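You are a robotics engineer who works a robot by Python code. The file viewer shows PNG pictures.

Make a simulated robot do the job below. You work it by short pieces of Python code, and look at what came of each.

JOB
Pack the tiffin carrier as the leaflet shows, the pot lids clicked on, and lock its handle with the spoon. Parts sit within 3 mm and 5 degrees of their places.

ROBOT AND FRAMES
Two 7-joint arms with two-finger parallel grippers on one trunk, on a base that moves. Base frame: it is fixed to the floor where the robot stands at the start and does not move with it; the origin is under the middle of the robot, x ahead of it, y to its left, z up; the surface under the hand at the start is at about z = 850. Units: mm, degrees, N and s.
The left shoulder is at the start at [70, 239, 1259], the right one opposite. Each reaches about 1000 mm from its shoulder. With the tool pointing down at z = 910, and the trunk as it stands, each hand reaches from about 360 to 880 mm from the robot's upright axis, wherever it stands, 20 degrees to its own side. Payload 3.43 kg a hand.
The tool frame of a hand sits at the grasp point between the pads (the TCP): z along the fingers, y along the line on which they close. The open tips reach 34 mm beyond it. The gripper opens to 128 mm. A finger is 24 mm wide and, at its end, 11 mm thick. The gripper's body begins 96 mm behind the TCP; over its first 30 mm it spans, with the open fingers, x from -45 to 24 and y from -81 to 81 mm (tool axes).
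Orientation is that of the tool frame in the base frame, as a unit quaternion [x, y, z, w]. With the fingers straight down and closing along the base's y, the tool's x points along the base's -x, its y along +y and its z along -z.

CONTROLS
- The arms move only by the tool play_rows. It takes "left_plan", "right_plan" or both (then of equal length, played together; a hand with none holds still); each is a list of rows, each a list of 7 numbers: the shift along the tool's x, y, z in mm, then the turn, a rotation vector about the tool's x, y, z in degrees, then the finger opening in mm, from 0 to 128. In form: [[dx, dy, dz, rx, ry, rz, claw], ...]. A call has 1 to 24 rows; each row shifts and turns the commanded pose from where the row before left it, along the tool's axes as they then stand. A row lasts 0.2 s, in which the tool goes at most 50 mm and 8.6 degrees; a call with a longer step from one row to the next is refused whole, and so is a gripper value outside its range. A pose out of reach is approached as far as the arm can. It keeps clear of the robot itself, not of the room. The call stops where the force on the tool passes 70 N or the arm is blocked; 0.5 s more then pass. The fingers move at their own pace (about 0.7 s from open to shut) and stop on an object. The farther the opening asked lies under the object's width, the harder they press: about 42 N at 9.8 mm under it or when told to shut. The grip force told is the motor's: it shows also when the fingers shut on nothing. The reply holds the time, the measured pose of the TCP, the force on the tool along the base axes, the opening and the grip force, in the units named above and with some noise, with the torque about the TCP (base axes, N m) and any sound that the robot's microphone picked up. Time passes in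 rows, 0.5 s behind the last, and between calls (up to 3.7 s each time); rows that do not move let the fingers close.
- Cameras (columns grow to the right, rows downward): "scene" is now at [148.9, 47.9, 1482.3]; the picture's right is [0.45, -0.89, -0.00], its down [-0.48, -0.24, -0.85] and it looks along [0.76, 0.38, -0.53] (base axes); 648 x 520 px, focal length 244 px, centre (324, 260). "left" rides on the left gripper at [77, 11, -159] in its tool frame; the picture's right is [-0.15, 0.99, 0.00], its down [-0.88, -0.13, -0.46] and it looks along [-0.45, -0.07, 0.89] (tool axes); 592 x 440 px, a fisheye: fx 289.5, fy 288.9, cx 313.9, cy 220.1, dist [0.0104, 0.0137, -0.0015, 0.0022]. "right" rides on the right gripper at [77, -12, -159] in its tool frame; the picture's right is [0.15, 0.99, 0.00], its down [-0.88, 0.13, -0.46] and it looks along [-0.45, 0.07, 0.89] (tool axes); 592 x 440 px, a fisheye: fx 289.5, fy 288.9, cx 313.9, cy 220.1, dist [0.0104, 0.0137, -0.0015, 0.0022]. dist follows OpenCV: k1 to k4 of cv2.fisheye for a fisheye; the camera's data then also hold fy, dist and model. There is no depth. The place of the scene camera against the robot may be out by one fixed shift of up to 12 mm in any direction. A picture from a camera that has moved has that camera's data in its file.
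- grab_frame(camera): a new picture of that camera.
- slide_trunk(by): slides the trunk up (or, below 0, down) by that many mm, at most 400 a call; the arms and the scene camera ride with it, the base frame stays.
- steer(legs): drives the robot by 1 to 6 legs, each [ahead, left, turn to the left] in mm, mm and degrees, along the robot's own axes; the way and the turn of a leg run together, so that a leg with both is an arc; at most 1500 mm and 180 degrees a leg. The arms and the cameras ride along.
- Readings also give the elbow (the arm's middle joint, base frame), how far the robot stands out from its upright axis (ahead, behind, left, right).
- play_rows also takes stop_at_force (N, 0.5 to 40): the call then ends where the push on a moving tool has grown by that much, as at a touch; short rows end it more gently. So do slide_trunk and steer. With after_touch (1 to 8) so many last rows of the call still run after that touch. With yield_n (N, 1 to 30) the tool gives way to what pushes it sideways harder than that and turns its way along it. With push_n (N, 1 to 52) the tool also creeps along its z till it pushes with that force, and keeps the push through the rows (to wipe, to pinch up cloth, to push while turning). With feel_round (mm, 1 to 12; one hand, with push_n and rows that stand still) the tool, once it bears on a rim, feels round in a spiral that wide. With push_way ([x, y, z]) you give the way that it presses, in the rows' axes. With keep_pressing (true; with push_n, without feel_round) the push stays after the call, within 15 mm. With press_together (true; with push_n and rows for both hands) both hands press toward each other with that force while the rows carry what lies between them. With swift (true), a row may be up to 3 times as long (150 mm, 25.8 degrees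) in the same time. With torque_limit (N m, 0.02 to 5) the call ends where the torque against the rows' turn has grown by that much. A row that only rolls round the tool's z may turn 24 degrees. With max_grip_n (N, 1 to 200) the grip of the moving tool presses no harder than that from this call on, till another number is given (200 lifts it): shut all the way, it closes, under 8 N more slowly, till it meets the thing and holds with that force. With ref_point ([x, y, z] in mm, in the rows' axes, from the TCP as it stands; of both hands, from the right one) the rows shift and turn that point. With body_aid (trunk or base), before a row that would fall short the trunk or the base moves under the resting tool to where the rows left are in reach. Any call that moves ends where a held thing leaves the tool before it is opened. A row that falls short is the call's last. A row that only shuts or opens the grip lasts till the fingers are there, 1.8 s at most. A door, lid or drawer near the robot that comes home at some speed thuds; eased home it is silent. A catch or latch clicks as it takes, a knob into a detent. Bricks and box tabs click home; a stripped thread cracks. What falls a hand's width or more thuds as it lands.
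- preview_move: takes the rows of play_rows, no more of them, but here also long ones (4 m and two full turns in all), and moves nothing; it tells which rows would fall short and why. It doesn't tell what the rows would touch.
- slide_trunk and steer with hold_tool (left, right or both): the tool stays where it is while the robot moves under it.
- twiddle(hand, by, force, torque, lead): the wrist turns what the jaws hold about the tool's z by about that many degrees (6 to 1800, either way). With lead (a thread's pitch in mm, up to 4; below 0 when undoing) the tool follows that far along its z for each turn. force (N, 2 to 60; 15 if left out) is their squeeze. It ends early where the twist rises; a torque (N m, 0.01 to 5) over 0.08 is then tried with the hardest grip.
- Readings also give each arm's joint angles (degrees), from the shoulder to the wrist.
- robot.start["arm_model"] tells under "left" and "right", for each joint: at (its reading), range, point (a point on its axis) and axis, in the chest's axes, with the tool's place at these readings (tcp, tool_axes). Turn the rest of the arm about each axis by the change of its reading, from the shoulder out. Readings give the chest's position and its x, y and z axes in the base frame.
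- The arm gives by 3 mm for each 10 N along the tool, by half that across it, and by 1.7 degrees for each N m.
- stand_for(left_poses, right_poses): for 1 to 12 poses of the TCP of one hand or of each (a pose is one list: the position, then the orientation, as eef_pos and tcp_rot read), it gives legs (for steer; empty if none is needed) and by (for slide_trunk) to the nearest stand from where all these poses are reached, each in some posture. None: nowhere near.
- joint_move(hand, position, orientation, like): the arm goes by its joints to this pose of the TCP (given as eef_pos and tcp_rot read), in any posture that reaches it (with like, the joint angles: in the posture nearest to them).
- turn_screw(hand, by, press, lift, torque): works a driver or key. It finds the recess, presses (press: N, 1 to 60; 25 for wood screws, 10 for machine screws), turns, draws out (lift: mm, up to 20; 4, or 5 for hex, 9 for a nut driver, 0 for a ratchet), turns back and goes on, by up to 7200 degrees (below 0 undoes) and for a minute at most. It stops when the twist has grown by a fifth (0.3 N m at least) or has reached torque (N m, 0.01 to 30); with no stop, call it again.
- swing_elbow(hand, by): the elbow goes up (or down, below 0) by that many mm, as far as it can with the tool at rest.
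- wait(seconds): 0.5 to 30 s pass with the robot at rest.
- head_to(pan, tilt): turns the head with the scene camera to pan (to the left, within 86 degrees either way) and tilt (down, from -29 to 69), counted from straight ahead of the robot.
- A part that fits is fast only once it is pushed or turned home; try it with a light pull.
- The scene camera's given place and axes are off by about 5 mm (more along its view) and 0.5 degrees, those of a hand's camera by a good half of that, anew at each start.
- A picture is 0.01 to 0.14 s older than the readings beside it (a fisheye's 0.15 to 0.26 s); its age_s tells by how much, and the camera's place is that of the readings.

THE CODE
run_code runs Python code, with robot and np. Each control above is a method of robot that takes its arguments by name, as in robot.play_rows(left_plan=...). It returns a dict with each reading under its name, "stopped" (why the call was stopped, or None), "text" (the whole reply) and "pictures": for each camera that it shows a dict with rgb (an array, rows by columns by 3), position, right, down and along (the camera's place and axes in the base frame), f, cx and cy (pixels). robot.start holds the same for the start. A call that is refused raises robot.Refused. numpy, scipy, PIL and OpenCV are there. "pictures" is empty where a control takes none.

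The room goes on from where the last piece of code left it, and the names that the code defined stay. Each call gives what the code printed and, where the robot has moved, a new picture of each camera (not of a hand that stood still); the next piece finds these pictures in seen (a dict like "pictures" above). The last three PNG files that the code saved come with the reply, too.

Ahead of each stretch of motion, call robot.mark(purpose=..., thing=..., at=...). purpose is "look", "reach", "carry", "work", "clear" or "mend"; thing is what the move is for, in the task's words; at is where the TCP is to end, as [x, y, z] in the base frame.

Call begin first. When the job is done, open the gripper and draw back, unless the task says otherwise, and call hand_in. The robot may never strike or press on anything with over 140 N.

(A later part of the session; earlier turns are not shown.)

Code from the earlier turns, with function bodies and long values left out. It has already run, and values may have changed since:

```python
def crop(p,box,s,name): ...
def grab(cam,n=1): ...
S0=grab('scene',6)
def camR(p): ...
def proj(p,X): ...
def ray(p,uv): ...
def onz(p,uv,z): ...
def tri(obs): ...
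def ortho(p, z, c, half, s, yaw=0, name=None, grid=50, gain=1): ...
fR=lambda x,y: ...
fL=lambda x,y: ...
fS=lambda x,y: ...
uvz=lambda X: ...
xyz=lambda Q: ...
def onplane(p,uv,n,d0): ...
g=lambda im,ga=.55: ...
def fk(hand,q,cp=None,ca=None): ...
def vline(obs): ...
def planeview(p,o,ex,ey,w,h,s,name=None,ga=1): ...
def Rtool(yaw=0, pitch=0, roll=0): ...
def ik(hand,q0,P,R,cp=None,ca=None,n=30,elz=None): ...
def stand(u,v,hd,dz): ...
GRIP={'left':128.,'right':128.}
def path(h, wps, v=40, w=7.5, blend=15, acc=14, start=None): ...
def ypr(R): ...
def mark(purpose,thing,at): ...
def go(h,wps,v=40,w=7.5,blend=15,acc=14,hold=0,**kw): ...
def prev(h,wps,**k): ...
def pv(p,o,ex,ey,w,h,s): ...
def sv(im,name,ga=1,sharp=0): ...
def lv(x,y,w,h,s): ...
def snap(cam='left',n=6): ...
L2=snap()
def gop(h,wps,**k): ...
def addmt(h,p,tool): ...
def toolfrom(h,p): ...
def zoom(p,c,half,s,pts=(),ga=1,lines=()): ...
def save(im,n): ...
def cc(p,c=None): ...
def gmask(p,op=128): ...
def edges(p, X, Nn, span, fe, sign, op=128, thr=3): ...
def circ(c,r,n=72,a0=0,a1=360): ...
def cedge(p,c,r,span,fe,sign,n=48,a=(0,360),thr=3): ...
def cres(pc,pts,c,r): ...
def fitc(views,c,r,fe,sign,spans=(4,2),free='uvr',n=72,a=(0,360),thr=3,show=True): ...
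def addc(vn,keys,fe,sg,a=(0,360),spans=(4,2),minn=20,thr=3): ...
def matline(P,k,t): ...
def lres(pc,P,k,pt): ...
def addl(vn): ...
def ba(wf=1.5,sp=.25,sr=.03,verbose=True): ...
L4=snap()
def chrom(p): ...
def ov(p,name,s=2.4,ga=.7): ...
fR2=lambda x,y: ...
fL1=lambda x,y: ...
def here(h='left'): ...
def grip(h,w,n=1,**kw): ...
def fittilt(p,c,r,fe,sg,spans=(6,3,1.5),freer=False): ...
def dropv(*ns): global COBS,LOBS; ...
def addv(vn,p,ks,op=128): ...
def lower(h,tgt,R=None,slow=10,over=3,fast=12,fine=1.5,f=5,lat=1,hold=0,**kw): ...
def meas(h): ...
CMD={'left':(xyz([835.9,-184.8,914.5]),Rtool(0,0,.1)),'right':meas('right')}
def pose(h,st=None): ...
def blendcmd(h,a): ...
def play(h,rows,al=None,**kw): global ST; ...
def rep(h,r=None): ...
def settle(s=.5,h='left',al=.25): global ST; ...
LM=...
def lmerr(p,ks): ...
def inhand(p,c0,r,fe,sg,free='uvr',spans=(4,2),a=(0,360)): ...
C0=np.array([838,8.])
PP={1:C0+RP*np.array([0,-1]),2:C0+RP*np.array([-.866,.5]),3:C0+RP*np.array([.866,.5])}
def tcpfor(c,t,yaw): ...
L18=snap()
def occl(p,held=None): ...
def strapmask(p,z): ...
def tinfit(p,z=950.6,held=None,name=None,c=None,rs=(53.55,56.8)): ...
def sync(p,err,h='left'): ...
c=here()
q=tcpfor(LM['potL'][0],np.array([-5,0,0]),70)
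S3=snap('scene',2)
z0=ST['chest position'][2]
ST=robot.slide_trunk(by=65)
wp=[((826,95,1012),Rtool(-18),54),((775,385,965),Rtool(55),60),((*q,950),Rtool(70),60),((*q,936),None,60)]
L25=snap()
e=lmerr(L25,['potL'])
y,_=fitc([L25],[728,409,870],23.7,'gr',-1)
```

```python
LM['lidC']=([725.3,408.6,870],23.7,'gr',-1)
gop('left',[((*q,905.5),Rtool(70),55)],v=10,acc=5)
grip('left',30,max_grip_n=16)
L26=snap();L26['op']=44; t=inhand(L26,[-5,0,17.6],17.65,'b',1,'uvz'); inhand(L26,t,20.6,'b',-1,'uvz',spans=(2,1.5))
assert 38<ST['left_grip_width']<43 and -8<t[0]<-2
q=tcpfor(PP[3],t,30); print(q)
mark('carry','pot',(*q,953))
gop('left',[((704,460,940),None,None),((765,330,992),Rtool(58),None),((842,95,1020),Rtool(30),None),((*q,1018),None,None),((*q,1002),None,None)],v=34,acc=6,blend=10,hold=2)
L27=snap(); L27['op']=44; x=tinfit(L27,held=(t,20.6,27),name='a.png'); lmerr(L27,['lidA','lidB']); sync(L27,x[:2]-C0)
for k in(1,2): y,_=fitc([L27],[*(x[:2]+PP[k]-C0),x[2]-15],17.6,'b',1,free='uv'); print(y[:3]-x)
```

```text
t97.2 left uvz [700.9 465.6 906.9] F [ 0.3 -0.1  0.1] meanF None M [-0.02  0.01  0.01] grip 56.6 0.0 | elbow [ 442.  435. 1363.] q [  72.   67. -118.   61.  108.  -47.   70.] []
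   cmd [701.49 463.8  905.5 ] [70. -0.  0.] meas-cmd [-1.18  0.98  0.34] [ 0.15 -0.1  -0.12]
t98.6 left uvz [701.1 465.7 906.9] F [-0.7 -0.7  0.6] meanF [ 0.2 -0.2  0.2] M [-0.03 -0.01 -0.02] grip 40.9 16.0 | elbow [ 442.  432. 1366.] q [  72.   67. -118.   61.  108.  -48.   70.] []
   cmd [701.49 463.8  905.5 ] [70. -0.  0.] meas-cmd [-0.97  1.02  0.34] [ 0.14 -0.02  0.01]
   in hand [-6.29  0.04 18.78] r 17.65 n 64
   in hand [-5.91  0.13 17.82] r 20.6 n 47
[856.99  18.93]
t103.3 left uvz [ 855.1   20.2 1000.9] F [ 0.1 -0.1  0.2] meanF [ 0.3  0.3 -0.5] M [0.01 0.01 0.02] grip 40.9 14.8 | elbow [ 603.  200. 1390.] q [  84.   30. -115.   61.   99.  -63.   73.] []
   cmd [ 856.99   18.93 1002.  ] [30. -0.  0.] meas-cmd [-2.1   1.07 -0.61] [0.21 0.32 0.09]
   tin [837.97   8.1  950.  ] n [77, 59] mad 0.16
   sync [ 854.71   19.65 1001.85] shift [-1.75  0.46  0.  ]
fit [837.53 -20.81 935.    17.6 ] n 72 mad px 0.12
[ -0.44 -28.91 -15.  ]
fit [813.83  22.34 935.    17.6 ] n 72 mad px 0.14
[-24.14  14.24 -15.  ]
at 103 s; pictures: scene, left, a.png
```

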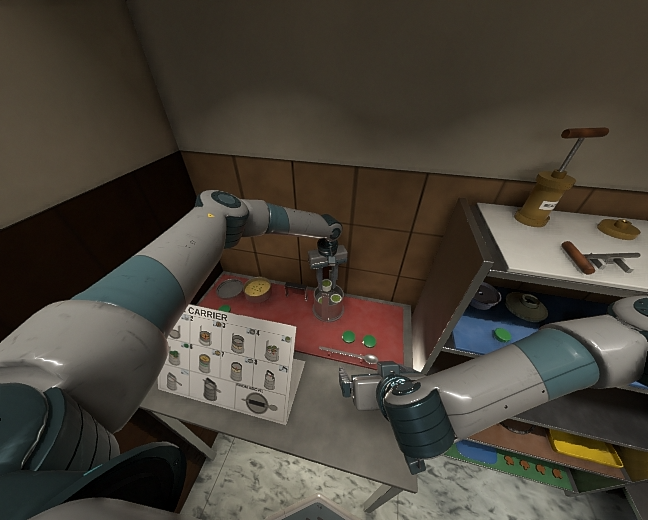

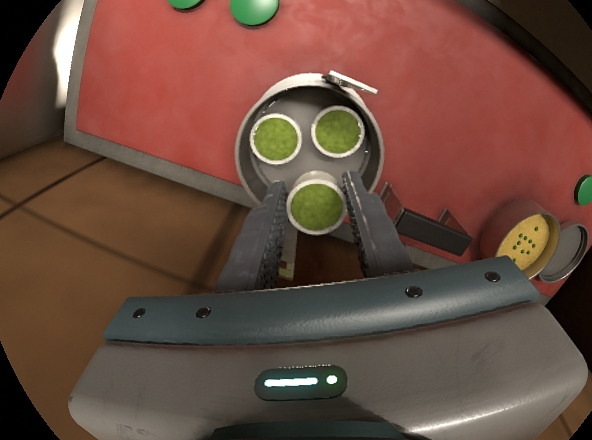

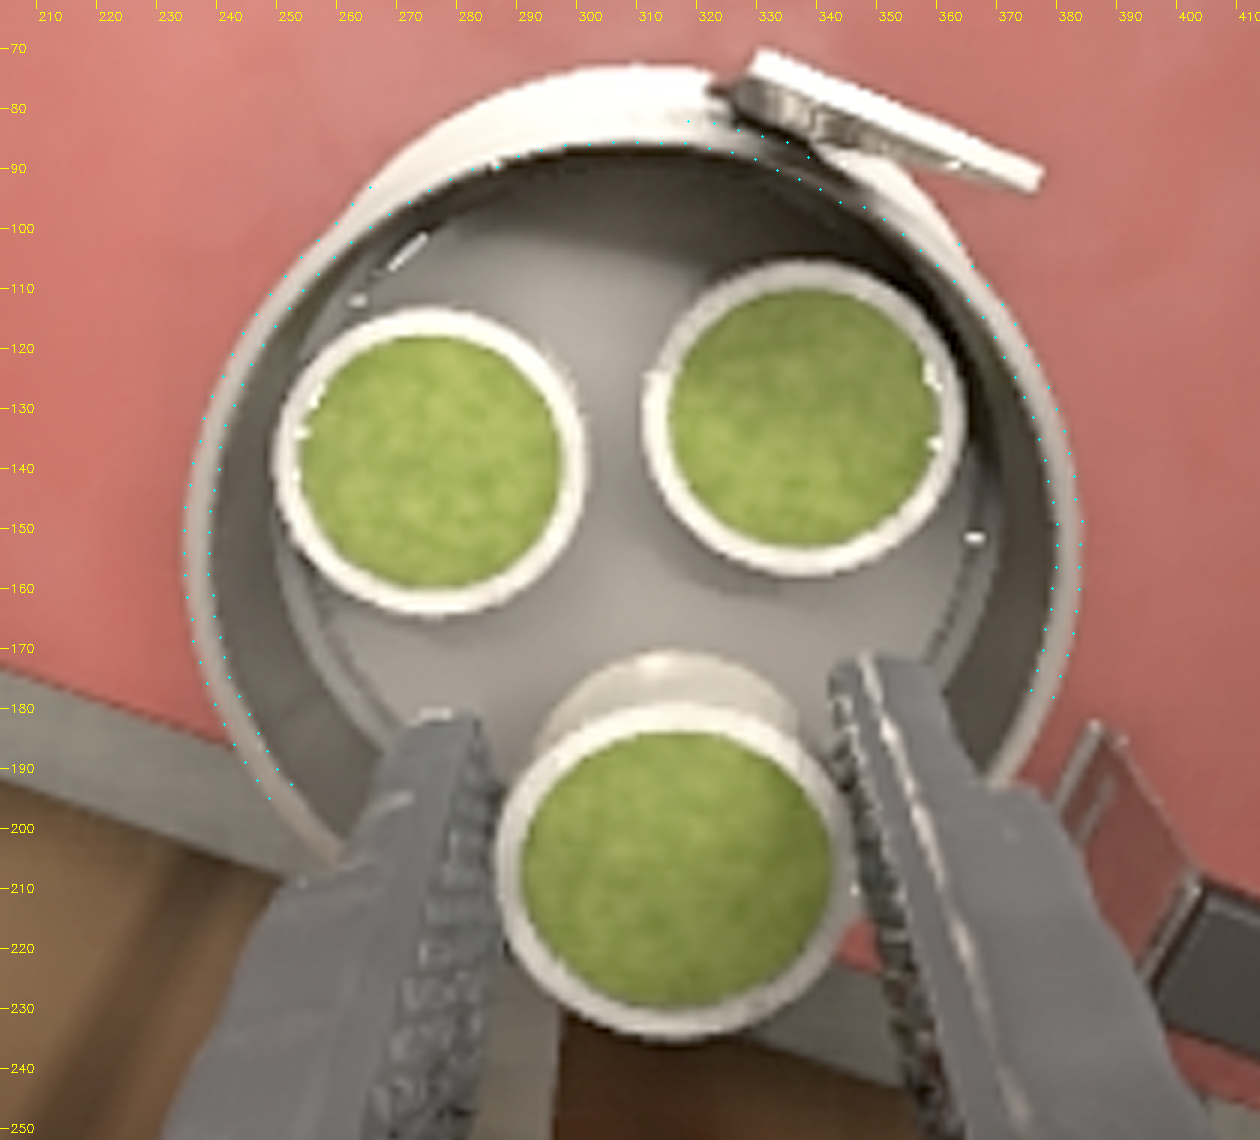

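```python
t=np.array([-6.1,.1,18.3]); q=tcpfor(PP[3],t,30)-[.4,0]
lower('left',(*q,953),Rtool(30),fast=6,slow=6,over=4,lat=2,f=4)
L28=snap();L28['op']=44; x=tinfit(L28,held=(t,20.6,27),name='a.png'); t2=inhand(L28,t,17.6,'b',1); P_,R_=toolfrom('left',L28); print(uvz(P_+R_@t2)-x,PP[3]-C0)
for k in(1,2): y,_=fitc([L28],[*(x[:2]+PP[k]-C0),x[2]-15],17.65,'b',1,free='uvz'); print(y[:3]-x)
```

```text
t106.9 left uvz [859.5  19.6 953.8] F [-0.1  0.1  2. ] meanF None M [-0.   -0.02 -0.01] grip 40.9 15.7 | elbow [ 602.  180. 1352.] q [  79.   27. -113.   55.   98.  -61.   69.] ["stopped in row 15 (left hand): the force on the tool changed by as much as was asked; the commanded pose now lies on the row's line, as far along as the tool got"]
   cmd [856.79  18.96 954.  ] [30. -0.  0.] meas-cmd [2.11 0.13 0.02] [0.16 0.31 0.1 ]
   tin [838.67   7.44 950.86] n [78, 74] mad 0.45
   in hand [-5.77  0.12 18.3 ] r 17.43 n 64
[ 24.67  14.18 -14.89] [24.42 14.1 ]
fit [838.22 -21.46 935.38  17.65] n 65 mad px 0.12
[ -0.44 -28.9  -15.48]
fit [814.52  21.72 936.3   17.65] n 64 mad px 0.09
[-24.15  14.28 -14.56]
at 107 s; pictures: scene, left, a.png
```

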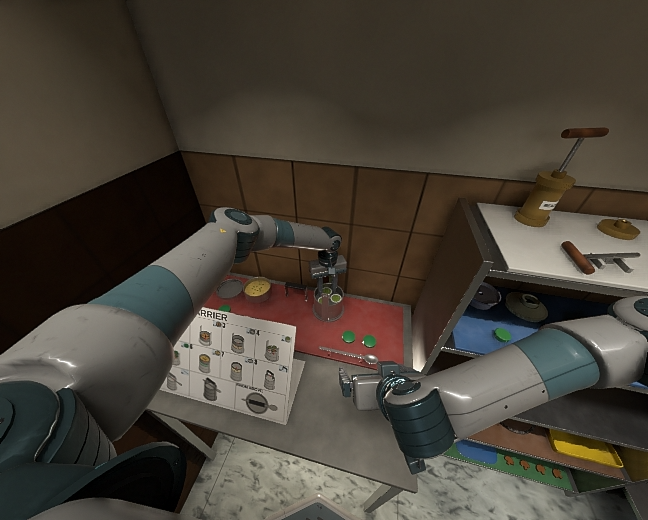

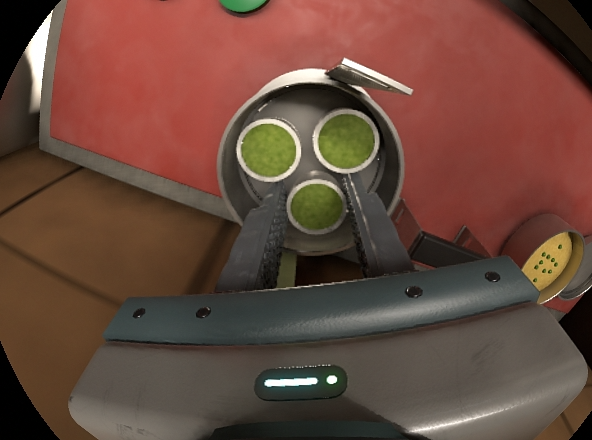

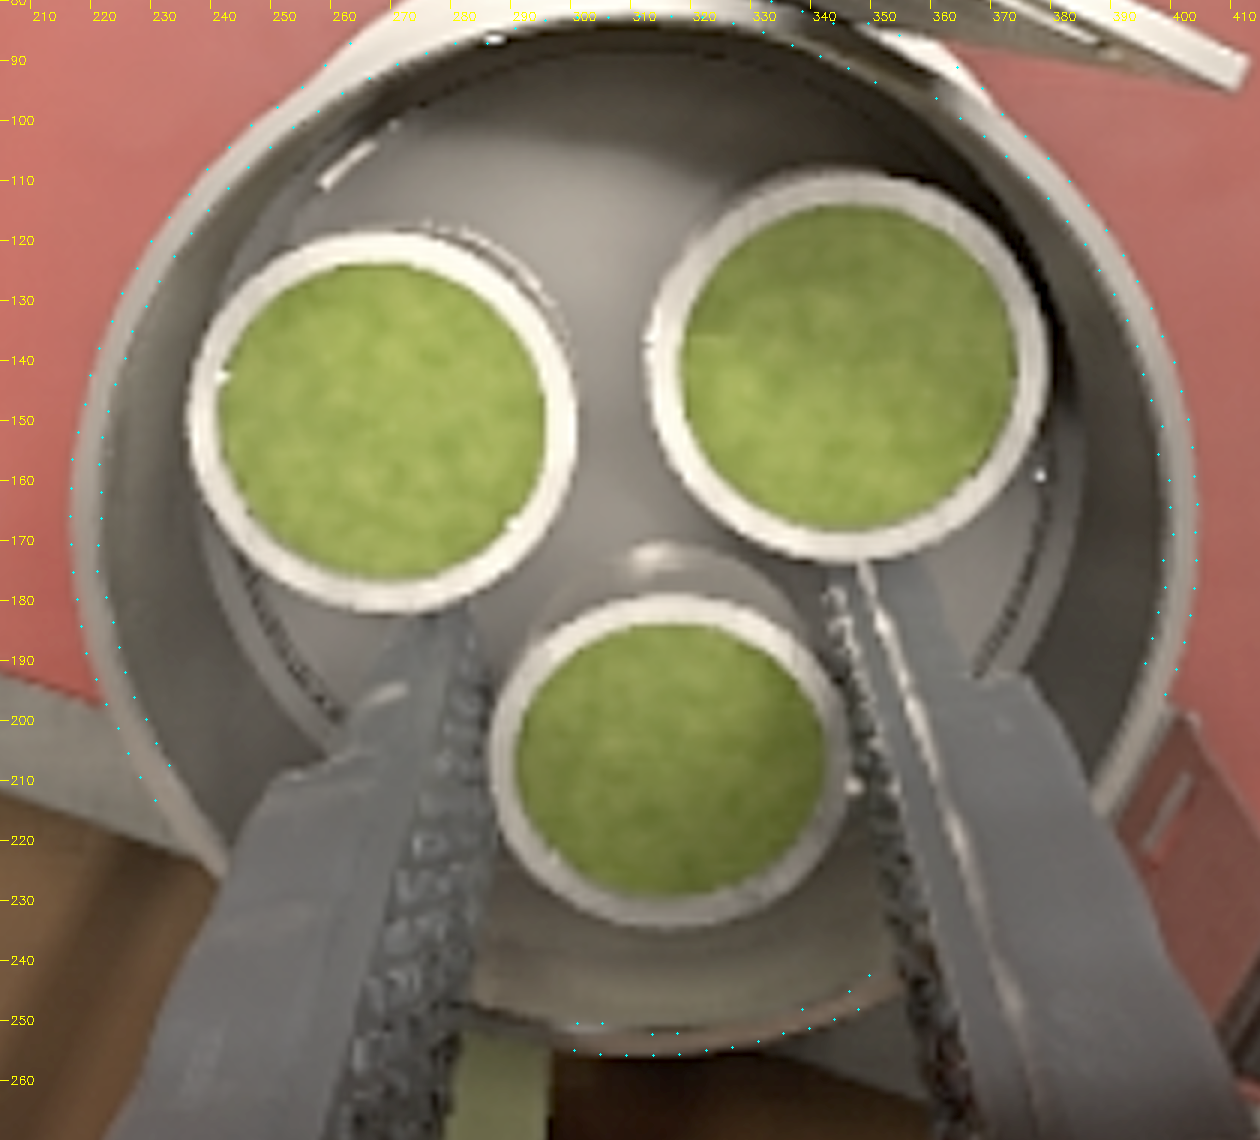

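```python
PP={1:C0+[-.44,-28.9],2:C0+[-24.15,14.26],3:C0+[25.0,14.4]}
c=here(); mark('clear','pot',(c[0],c[1],1012))
grip('left',49)
q=tcpfor(LM['lidC'][0],np.array([-3.5,0,0]),30)
mark('reach','pot lid',(*q,897))
gop('left',[((c[0],c[1],1010),None,49),((842,95,1010),None,54),((745,370,965),None,66),((*q,945),None,68),((*q,922),None,68)],v=36,acc=4.5,blend=7,hold=2)
L29=snap(n=10); L29['op']=68; e=lmerr(L29,['lidC']); sync(L29,e)
y,_=fitc([L29],[725,409,870],23.7,'gr',-1,a=(-60,120)); y2,_=fitc([L29],[*y[:2],861],y[3],'gr',-1,a=(170,250),free='z')
P_,R_=toolfrom('left',L18); cpot=uvz(P_+R_@np.array([-6.6,.1,17.4])); y3,_=fitc([L18],cpot-[0,0,27],20.55,'gray',1,a=(55,125),free='z'); print('pot height',cpot[2]-y3[2])
save(zoom(L29,(315,190),(60,50),10,ga=.7),'a.png')
```

```text
t107.5 left uvz [859.9  19.7 953.3] F [ 0.2 -0.5  1.4] meanF [0.2 0.5 0.4] M [-0.01  0.03  0.  ] grip 50.9 0.1 | elbow [ 602.  180. 1352.] q [  79.   27. -113.   54.   98.  -61.   69.] []
   cmd [856.79  18.96 954.  ] [30. -0.  0.] meas-cmd [ 1.74  0.54 -0.94] [0.18 0.15 0.06]
t112.5 left uvz [724.5 406.6 921.5] F [-0.2  0.4  0.5] meanF [-0.2 -0.  -0.3] M [ 0.03 -0.03  0.  ] grip 68.6 0.1 | elbow [ 454.  424. 1367.] q [  74.   65. -115.   67.  101.  -51.   40.] []
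   cmd [722.27 406.85 922.  ] [30. -0.  0.] meas-cmd [ 1.84 -0.61 -0.48] [-0.02 -0.05 -0.2 ]
   lm lidC [ 0.86 -1.17] r 23.78
   sync [722.84 407.03 921.88] shift [0.11 0.34 0.  ]
fit [726.43 407.55 870.    23.61] n 72 mad px 0.08
fit [726.43 407.55 863.88  23.61] n 72 mad px 0.36
fit [838.41 -17.03 967.37  20.55] n 71 mad px 0.2
pot height 17.739305344965715
at 112 s; pictures: scene, left, a.png
```

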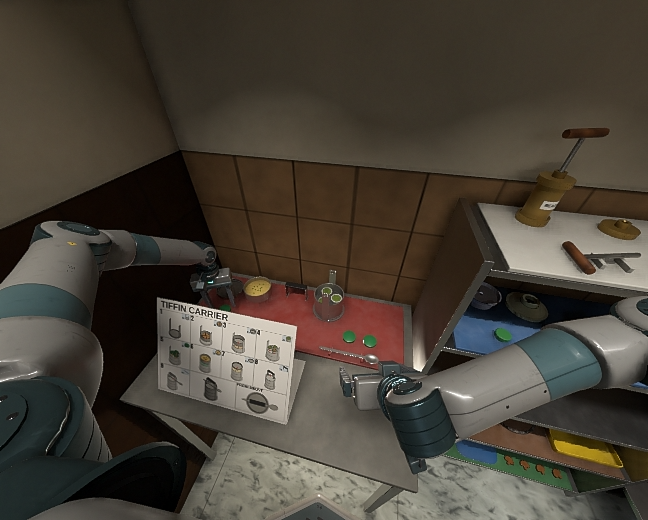

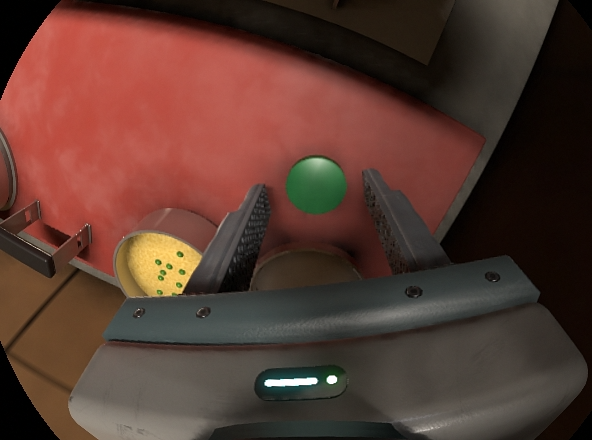

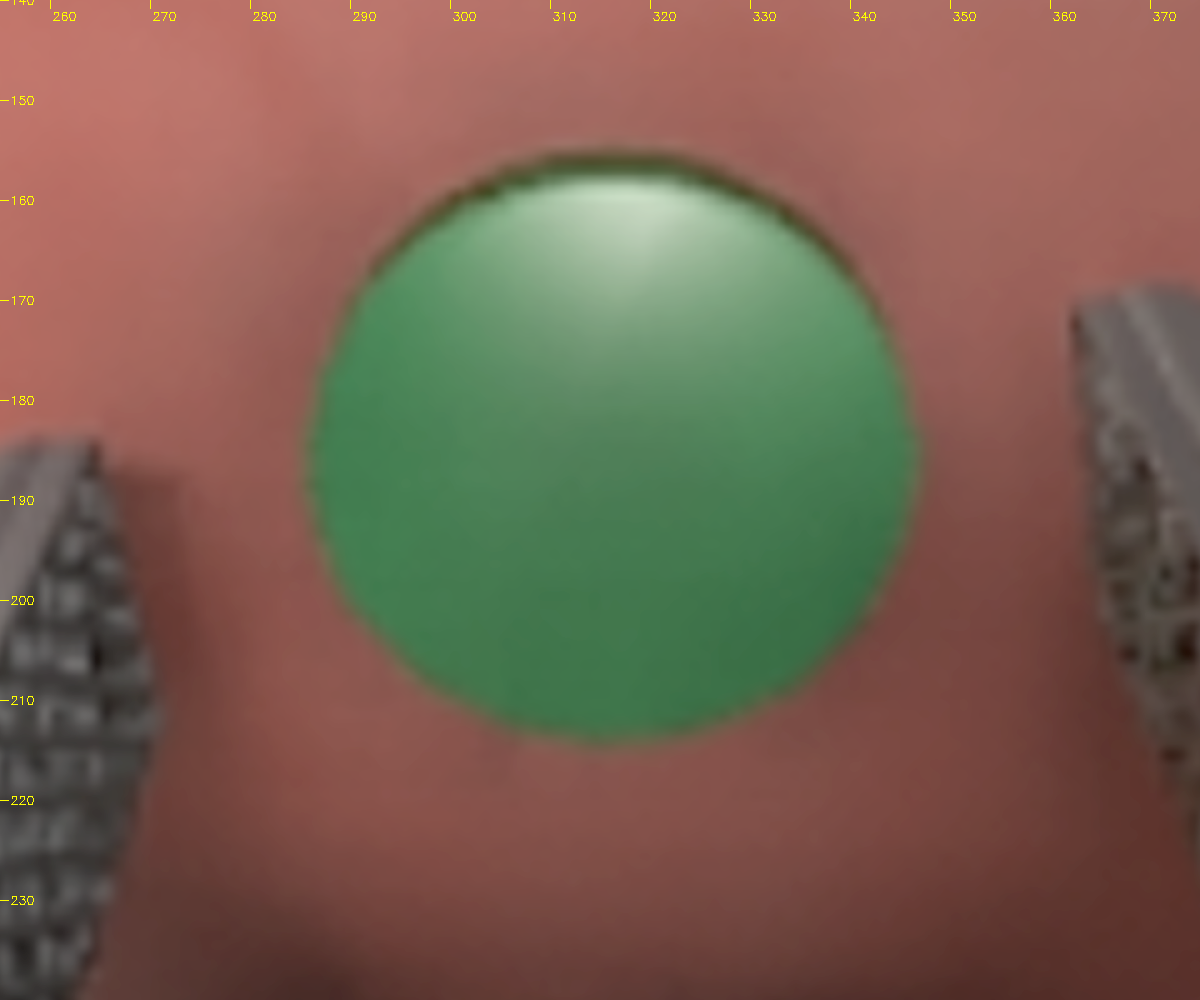

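```python
GRIP['left']=60
lower('left',(*q,896),Rtool(30),fast=5,slow=5,over=4,fine=1.2,lat=2,f=3)
```

```text
t115.4 left uvz [723.5 406.4 896.2] F [-0.3  1.6 -0.1] meanF None M [0.   0.   0.04] grip 61.2 0.0 | elbow [ 463.  413. 1353.] q [  70.   63. -114.   63.  102.  -49.   39.] ["stopped in row 12 (left hand): the force on the tool changed by as much as was asked; the commanded pose now lies on the row's line, as far along as the tool got"]
   cmd [722.27 406.85 896.16] [30. -0.  0.] meas-cmd [ 1.9  -0.19  0.02] [-0.15 -0.05  0.25]
at 115 s; pictures: scene, left
```

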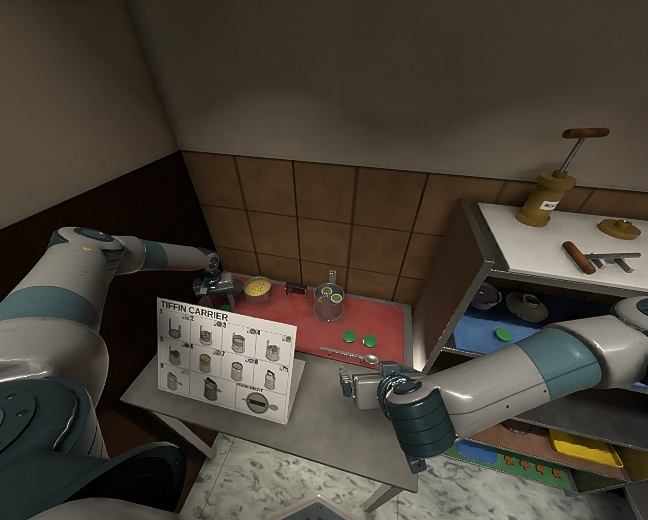

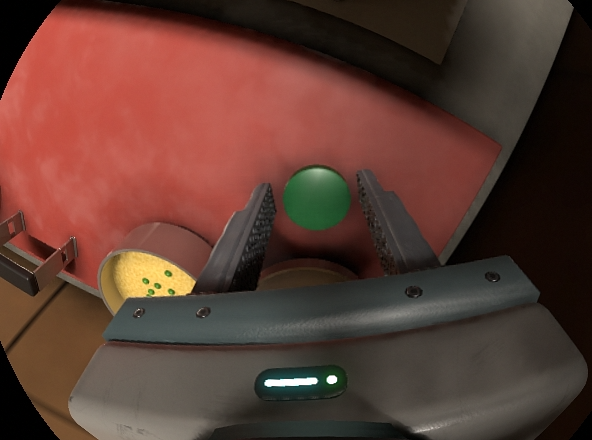

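```python
play('left',[[0,0,-.5,0,0,0,56],[0,0,0,0,0,0,35]],max_grip_n=32,al=0)
def lidhand(p,yaw,x0):
    p['op']=52; a0=yaw-125
    return inhand(p,[x0,0,26.5],23.65,'gr',-1,'uvz',a=(a0,a0+250))
L30=snap(); t=lidhand(L30,30,-3.5)
assert 45<ST['left_grip_width']<49 and -6<t[0]<-1
q=tcpfor(PP[3],t,30); print(q)
mark('carry','pot lid',(*q,966))
gop('left',[((723,404,935),None,None),((765,310,988),None,None),((842,95,1008),None,None),((*q,1006),None,None),((*q,992),None,None)],v=34,acc=6,blend=8,hold=2)
L31=snap(); t2=lidhand(L31,30,t[0]); x=tinfit(L31,held=(t,23.7,8),name='a.png'); sync(L31,x[:2]-C0)
for k in(1,2): y,_=fitc([L31],[*(x[:2]+PP[k]-C0),x[2]-15],17.6,'b',1,free='uv'); print(y[:3]-x)
```

```text
t116.8 left uvz [723.2 408.1 895.7] F [0.3 1.9 1. ] meanF None M [ 0.02 -0.    0.02] grip 46.2 29.1 | elbow [ 462.  417. 1354.] q [  70.   63. -114.   63.  102.  -49.   39.] []
   cmd [722.27 406.85 896.66] [30. -0.  0.] meas-cmd [ 0.81  1.05 -0.74] [-0.08 -0.19  0.13]
   in hand [-4.23  0.04 24.84] r 23.65 n 45
[859.36  20.25]
t121.3 left uvz [860.9  19.6 991.6] F [ 0.3 -0.1  0.4] meanF [-0.3 -0.2  0.1] M [-0.01 -0.04 -0.04] grip 46.2 29.5 | elbow [ 600.  195. 1370.] q [  82.   29. -111.   58.   97.  -65.   70.] []
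   cmd [859.36  20.25 992.  ] [30. -0.  0.] meas-cmd [ 1.32 -1.01 -0.43] [-0.09  0.23  0.07]
   in hand [-4.22  0.12 24.63] r 23.65 n 45
   tin [838.02   6.29 949.96] n [77, 64] mad 0.28
   sync [860.44  20.63 991.89] shift [0.75 0.63 0.  ]
fit [837.54 -22.58 934.96  17.6 ] n 72 mad px 0.13
[ -0.48 -28.88 -15.  ]
fit [813.98  20.52 934.96  17.6 ] n 72 mad px 0.11
[-24.04  14.22 -15.  ]
at 121 s; pictures: scene, left, a.png
```

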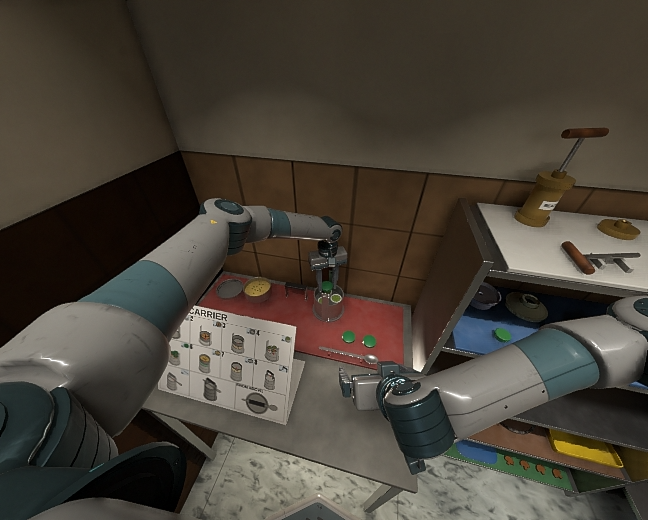

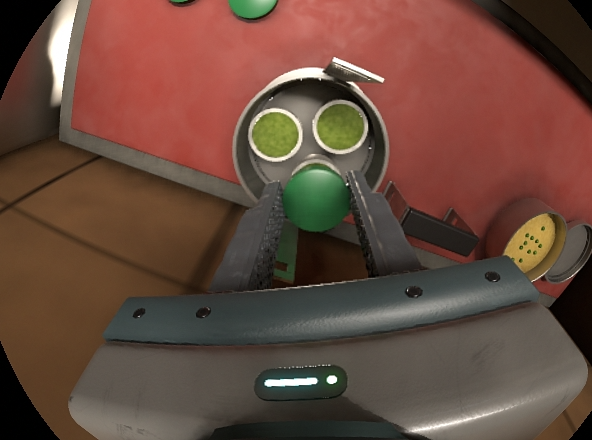

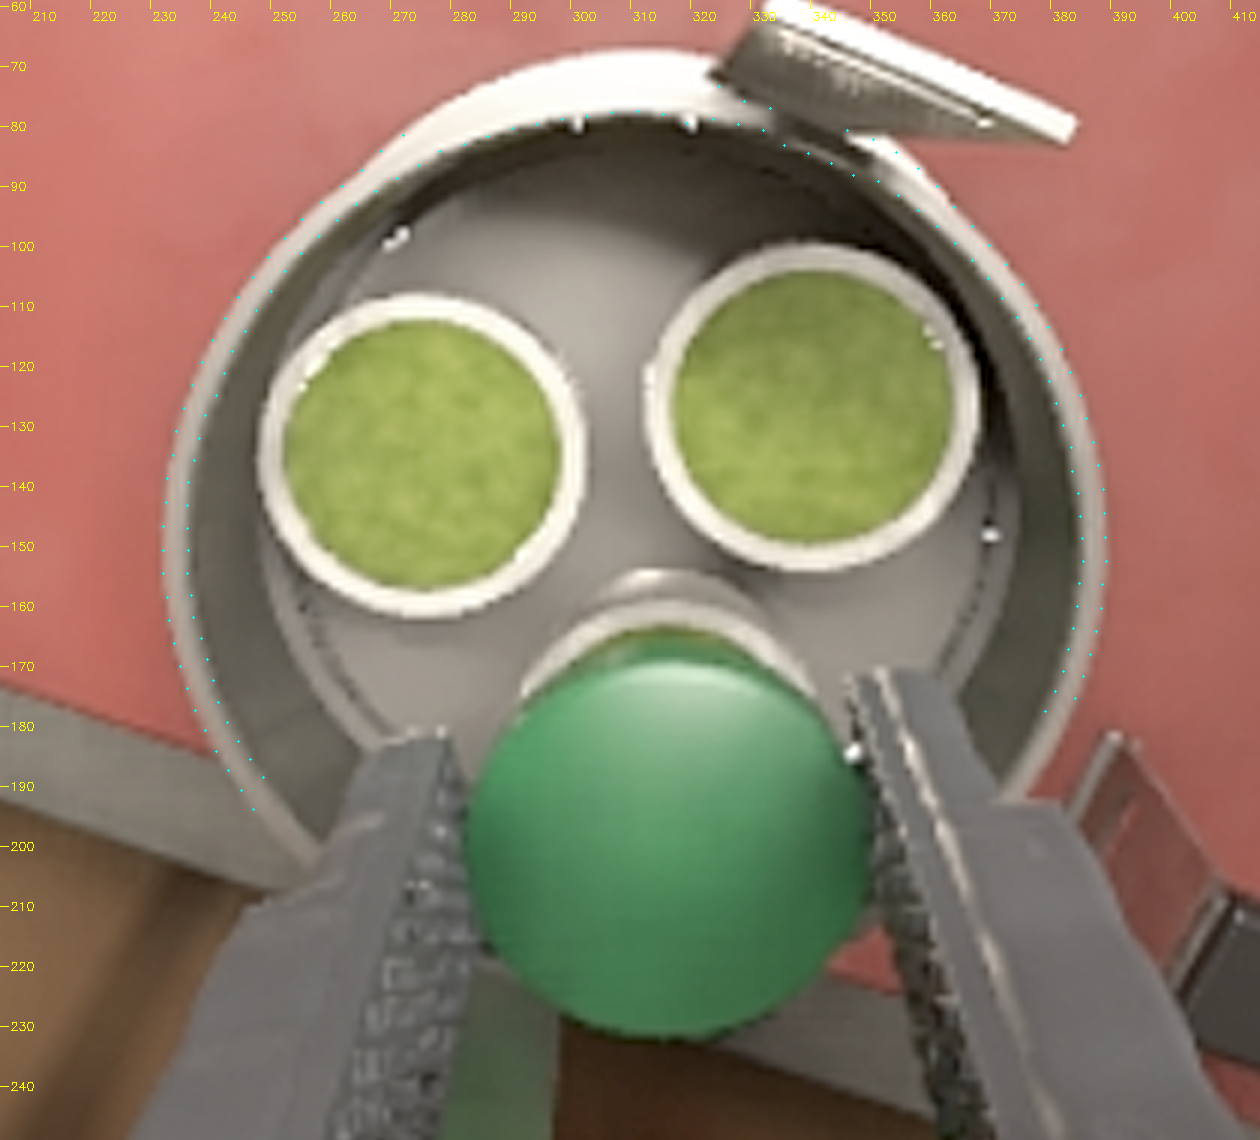

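```python
y,_=fitc([L31],[*(x[:2]+PP[3]-C0),x[2]-15],20.6,'b',-1,free='uv',a=(155,265),spans=(1.8,1.2)); print(y[:3]-x)
t=np.array([-4.3,.1,25]); q=tcpfor(PP[3],t,30)
lower('left',(*q,966),Rtool(30),fast=5,slow=6,over=4,fine=1,lat=2,f=4)
L32=snap(); t2=lidhand(L32,30,t[0]); x=tinfit(L32,held=(t,23.7,8),name='a.png'); P_,R_=toolfrom('left',L32); print(uvz(P_+R_@t2)-x,PP[3]-C0)
```

```text
fit [863.08  20.59 934.96  20.6 ] n 72 mad px 0.12
[ 25.06  14.29 -15.  ]
t124.6 left uvz [859.7  19.5 962.3] F [-0.8 -0.1  2.6] meanF None M [0.04 0.04 0.  ] grip 46.2 29.0 | elbow [ 598.  186. 1349.] q [  79.   28. -110.   55.   96.  -63.   69.] ['heard: snap']
   cmd [859.33  20.16 962.  ] [30. -0.  0.] meas-cmd [-0.07 -0.63  0.22] [0.05 0.11 0.15]
   in hand [-4.15  0.08 24.77] r 23.65 n 45
   tin [837.9    7.57 950.  ] n [86, 78] mad 0.36
[ 24.41  14.21 -12.64] [25.  14.4]
at 125 s; pictures: scene, left, a.png
```

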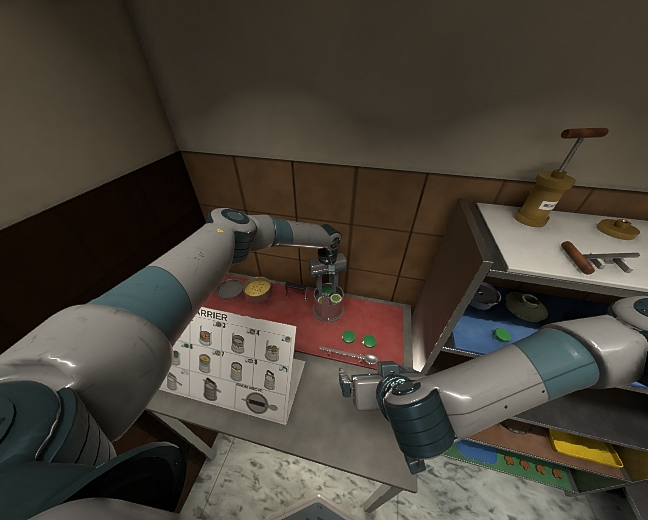

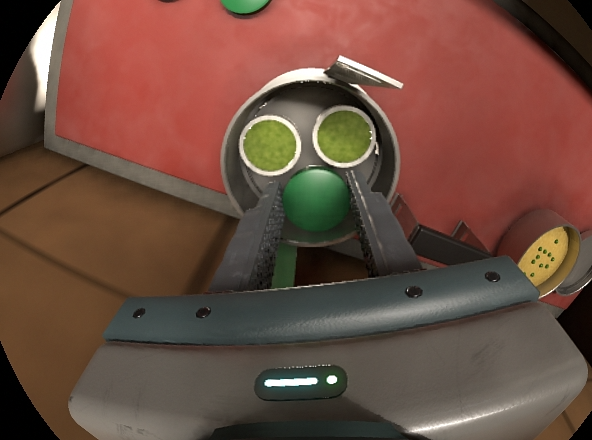

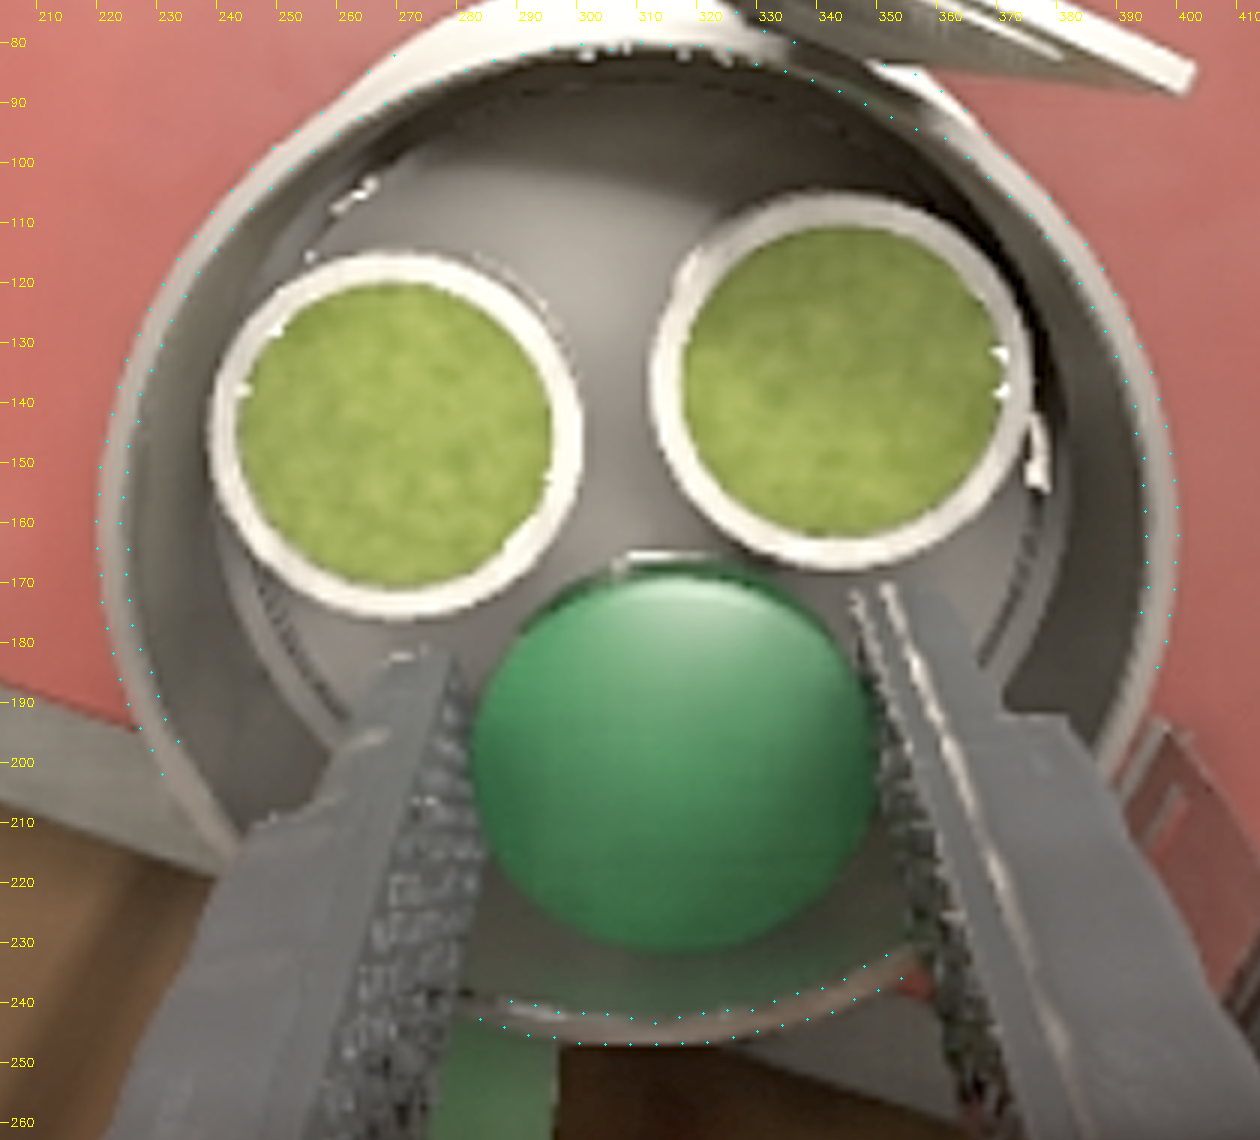

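```python
c=here(); mark('work','pot lid',c)
def press(d=3.,n=3,**kw):
    g_=GRIP['left']; return play('left',[[0,0,d/n,0,0,0,g_]]*n+[[0,0,0,0,0,0,g_]],al=0,**kw)
press(3.5)
L33=snap(); t2=lidhand(L33,30,t[0]); x=tinfit(L33,held=(t,23.7,8)); P_,R_=toolfrom('left',L33); print(uvz(P_+R_@t2)-x,PP[3]-C0)
```

```text
t125.4 left uvz [859.8  19.5 962.1] F [0.4 0.3 8.3] meanF None M [0.13 0.08 0.01] grip 46.2 28.8 | elbow [ 599.  183. 1346.] q [  78.   27. -110.   54.   96.  -63.   69.] []
   cmd [859.33  20.16 958.5 ] [30. -0.  0.] meas-cmd [-0.02 -0.69  3.51] [0.08 0.07 0.26]
   in hand [-4.02  0.08 24.51] r 23.65 n 45
   tin [837.82   7.44 950.28] n [85, 77] mad 0.41
[ 24.36  14.2  -12.88] [25.  14.4]
at 125 s; pictures: scene
```

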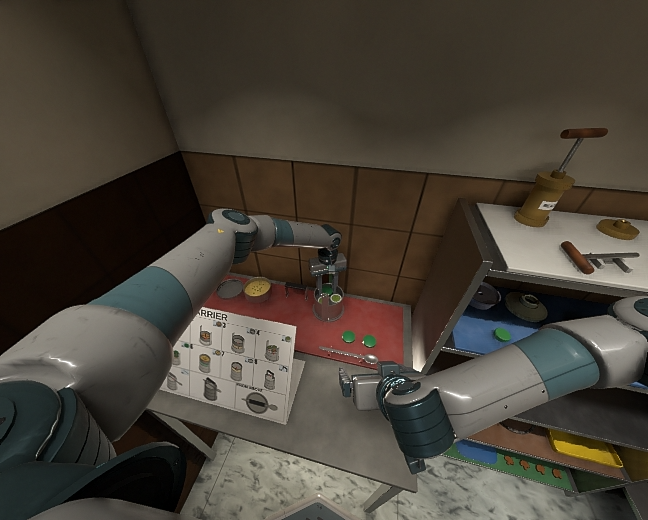

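```python
L33=snap(n=12)
press(-11,n=3)
L34=snap(n=12); L34['op']=52; x=tinfit(L34,held=(t,23.7,8)); P_,R_=toolfrom('left',L34); print(uvz(P_+R_@t2)-x)
save(np.vstack([zoom(p,(315,172),(45,22),12,ga=.8) for p in(L33,L34)]),'a.png')
```

```text
t126.4 left uvz [858.3  19.2 970.3] F [ 0.4 -0.5  0.4] meanF None M [-0.01  0.   -0.03] grip 46.2 29.5 | elbow [ 598.  188. 1358.] q [  79.   28. -110.   56.   96.  -64.   70.] []
   cmd [859.33  20.16 969.5 ] [30. -0.  0.] meas-cmd [-1.28 -0.77 -0.08] [-0.1   0.13  0.06]
   tin [836.94   7.75 954.1 ] n [86, 77] mad 0.39
[ 24.37  13.99 -10.06]
at 126 s; pictures: scene, left, a.png
```

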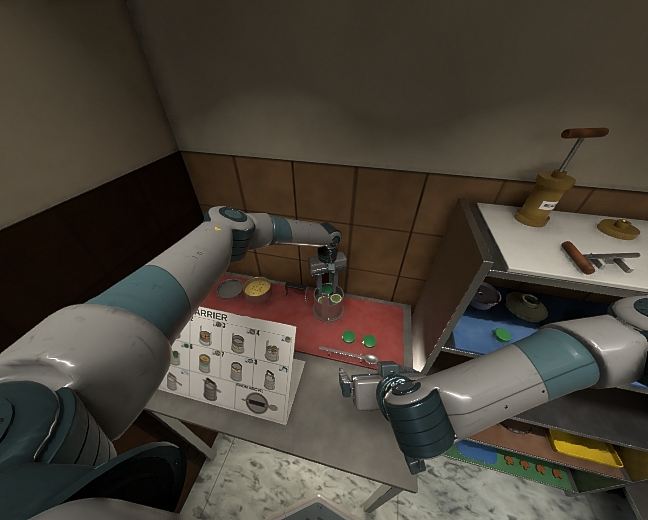

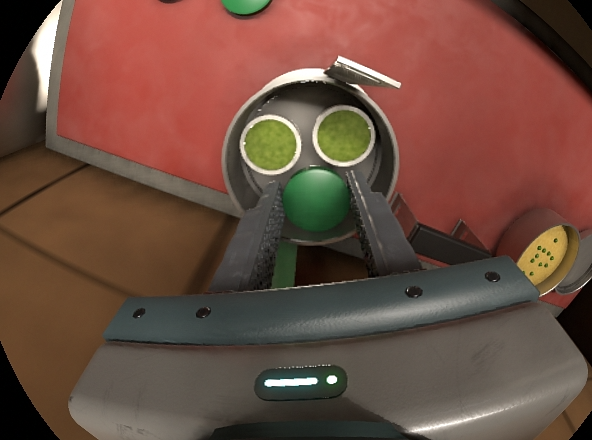

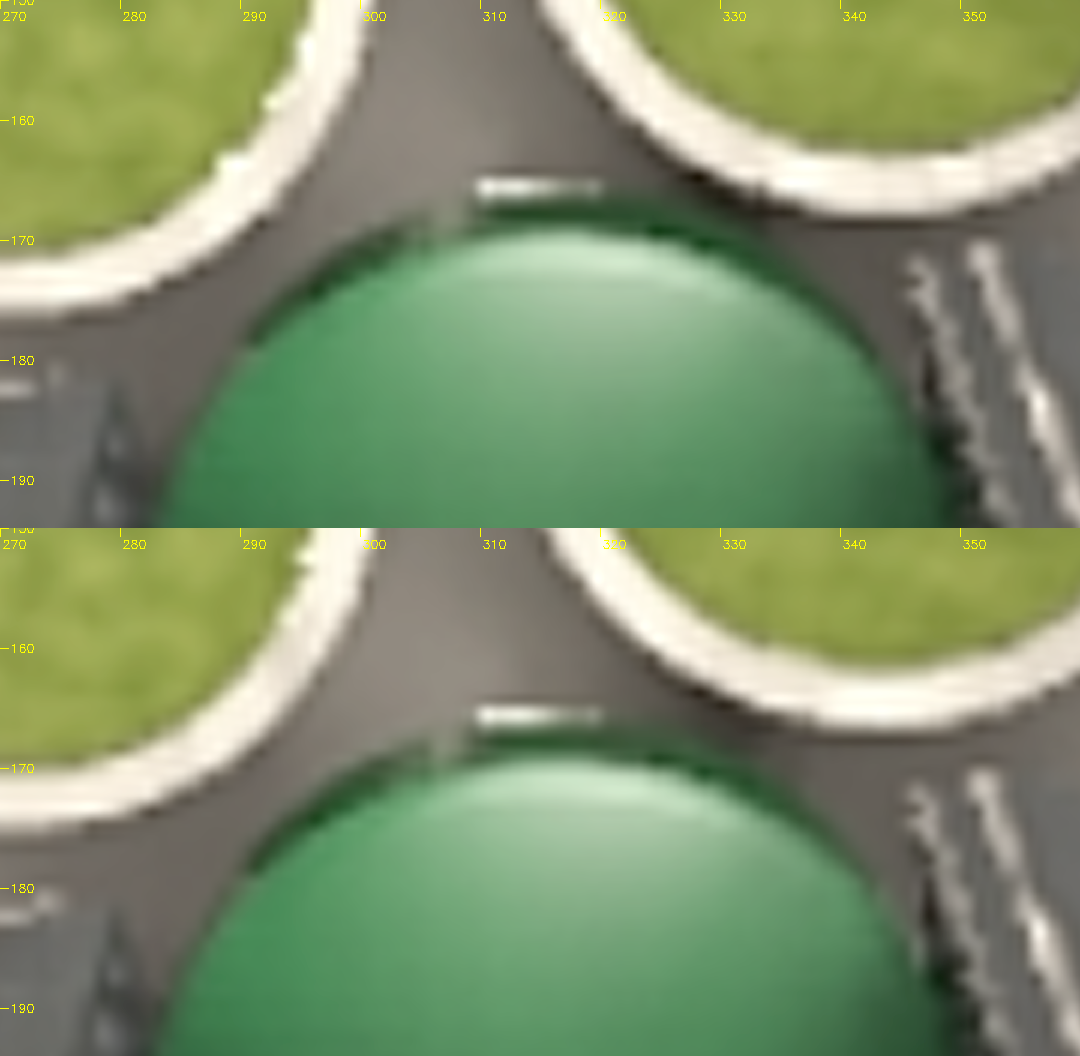

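```python
gop('left',[((859.7,20.4,961.7),None,None)],v=2.5,acc=2.5,al=0)
c=here(); mark('clear','pot lid',(c[0],c[1],1008))
grip('left',51.5)
L35=snap(); t2=lidhand(L35,30,t[0]); x=tinfit(L35,held=(t,23.7,8)); P_,R_=toolfrom('left',L35); print(uvz(P_+R_@t2)-x)
q=tcpfor(LM['lidB'][0],np.array([4.3,0,0]),-30)
mark('reach','pot lid',(*q,897))
gop('left',[((c[0],c[1],1006),None,51.5),((842,-15,1008),Rtool(20),52),((830,-85,1005),Rtool(5),60),((*q,955),Rtool(-30),66),((*q,920),None,66)],v=28,acc=4,blend=6,hold=2)
L36=snap(); L36['op']=66; e=lmerr(L36,['lidB']); lmerr(L36,['lidA']); sync(L36,e)
```

```text
t127.4 left uvz [857.4  19.9 963.1] F [0.2 1.4 2.2] meanF None M [-0.03  0.02  0.03] grip 46.2 29.2 | elbow [ 598.  184. 1350.] q [  78.   28. -110.   55.   96.  -63.   69.] []
   cmd [859.7  20.4 961.7] [30. -0.  0.] meas-cmd [-1.25 -0.97  1.83] [-0.04  0.01  0.11]
t128.2 left uvz [858.3  20.1 960.9] F [ 0.7 -0.5  0.6] meanF [0.1 0.  0.8] M [ 0.01 -0.03 -0.03] grip 51.1 0.1 | elbow [ 599.  187. 1346.] q [  78.   28. -110.   55.   96.  -63.   69.] []
   cmd [859.7  20.4 961.7] [30. -0.  0.] meas-cmd [-1.4   0.44 -1.12] [-0.03  0.01  0.11]
   in hand [-4.91  0.15 23.3 ] r 23.65 n 44
   tin [837.79   9.94 950.11] n [87, 74] mad 0.42
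[ 24.62  14.26 -13.15]
t132.6 left uvz [731.7 -95.4 920.2] F [-0.5 -0.1 -0.2] meanF [-0.1 -0.1 -0. ] M [-0.03  0.02 -0.01] grip 64.1 0.1 | elbow [ 601.  159. 1347.] q [  78.   24. -116.   79.   84.  -57.   41.] []
   cmd [732.72 -95.65 920.  ] [-30.  -0.   0.] meas-cmd [-1.12  0.03 -0.83] [ 0.09 -0.03 -0.01]
   lm lidB [-1.35 -0.01] r 23.59
   sync [732.88 -95.85 919.79] shift [ 0.44 -0.21  0.  ]
at 133 s; pictures: scene, left
```

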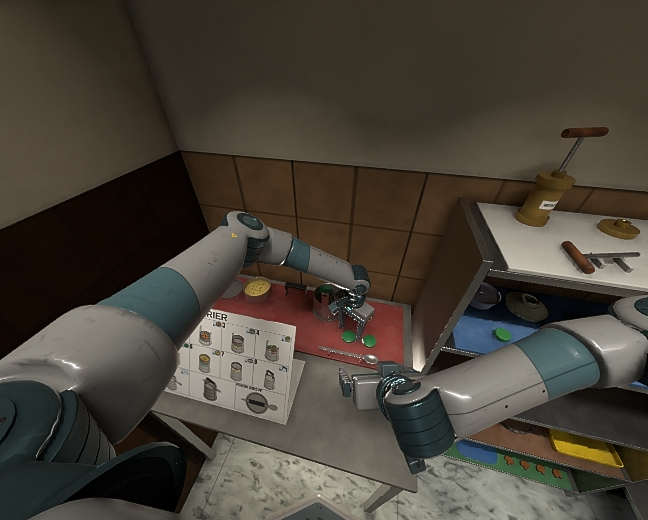

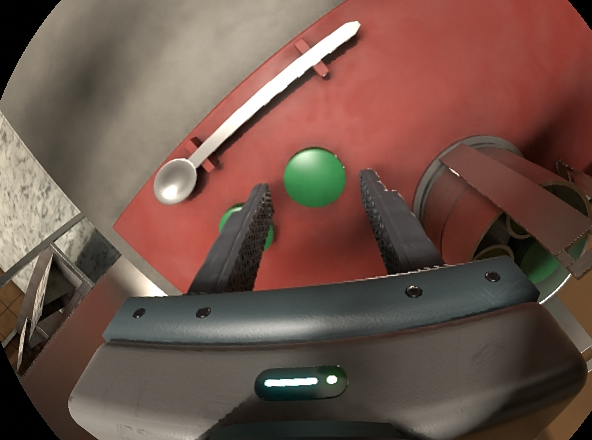

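```python
gop('left',[((*q,897),Rtool(-30),59)],v=7,acc=3,al=0)
grip('left',35,max_grip_n=32)
L37=snap(); t=lidhand(L37,-30,4.3)
assert 45<ST['left_grip_width']<49 and 2<t[0]<6.5
q=tcpfor(PP[2],t,-30); print(q)
mark('carry','pot lid',(*q,962))
gop('left',[((734,-99,945),None,None),((828,-85,1006),None,None),((832,-15,1007),None,None),((*q,1005),None,None),((*q,991),None,None)],v=26,acc=5,blend=7,hold=2)
L38=snap(); t2=lidhand(L38,-30,t[0]); x=tinfit(L38,held=(t,23.7,8),name='a.png'); lmerr(L38,['lidA']); sync(L38,x[:2]-C0)
y,_=fitc([L38],[*(x[:2]+PP[2]-C0),x[2]-15],20.6,'b',-1,free='uv',a=(105,195),spans=(1.8,1.2)); print(y[:3]-x,PP[2]-C0)
y,_=fitc([L38],[*(x[:2]+PP[1]-C0),x[2]-15],17.6,'b',1,free='uv',a=(-60,90),spans=(1.8,1.2)); print(y[:3]-x,PP[1]-C0)
```

```text
t134.8 left uvz [732.3 -95.3 896.3] F [-0.3  0.5  0.9] meanF None M [0.03 0.   0.  ] grip 61.3 0.0 | elbow [ 597.  156. 1325.] q [  76.   23. -116.   76.   84.  -56.   39.] []
   cmd [732.72 -95.65 897.  ] [-30.  -0.   0.] meas-cmd [-0.66  0.3  -1.  ] [ 0.13 -0.1  -0.07]
t135.7 left uvz [732.1 -95.3 896.1] F [-0.2  1.3 -0.3] meanF [-0.1  0.3  0. ] M [ 0.02 -0.   -0.01] grip 46.4 28.6 | elbow [ 597.  156. 1325.] q [  76.   23. -116.   76.   84.  -56.   39.] []
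   cmd [732.72 -95.65 897.  ] [-30.  -0.   0.] meas-cmd [-0.83  0.31 -1.22] [ 0.07 -0.02 -0.08]
   in hand [ 4.09 -0.1  24.13] r 23.65 n 42
[817.44  20.3 ]
t139.4 left uvz [815.9  19.8 989.7] F [-0.1 -0.7 -0.4] meanF [-0.1  0.3 -0.2] M [ 0.05 -0.01 -0.01] grip 46.4 28.6 | elbow [ 593.  229. 1382.] q [  83.   34. -113.   72.   93.  -63.   20.] []
   cmd [817.44  20.3  991.  ] [-30.  -0.   0.] meas-cmd [-1.49 -0.74 -1.46] [ 0.08  0.09 -0.1 ]
   in hand [ 4.12 -0.08 24.32] r 23.65 n 35
   tin [838.1    7.26 947.35] n [53, 39] mad 0.28
   lm lidA [-0.52  0.11] r 23.66
   sync [815.87  20.03 990.64] shift [-1.2  -0.09  0.  ]
fit [814.99  22.54 932.35  20.6 ] n 65 mad px 0.26
[-23.11  15.28 -15.  ] [-24.15  14.26]
fit [837.91 -21.88 932.35  17.6 ] n 68 mad px 0.16
[ -0.19 -29.15 -15.  ] [ -0.44 -28.9 ]
at 139 s; pictures: scene, left, a.png
```

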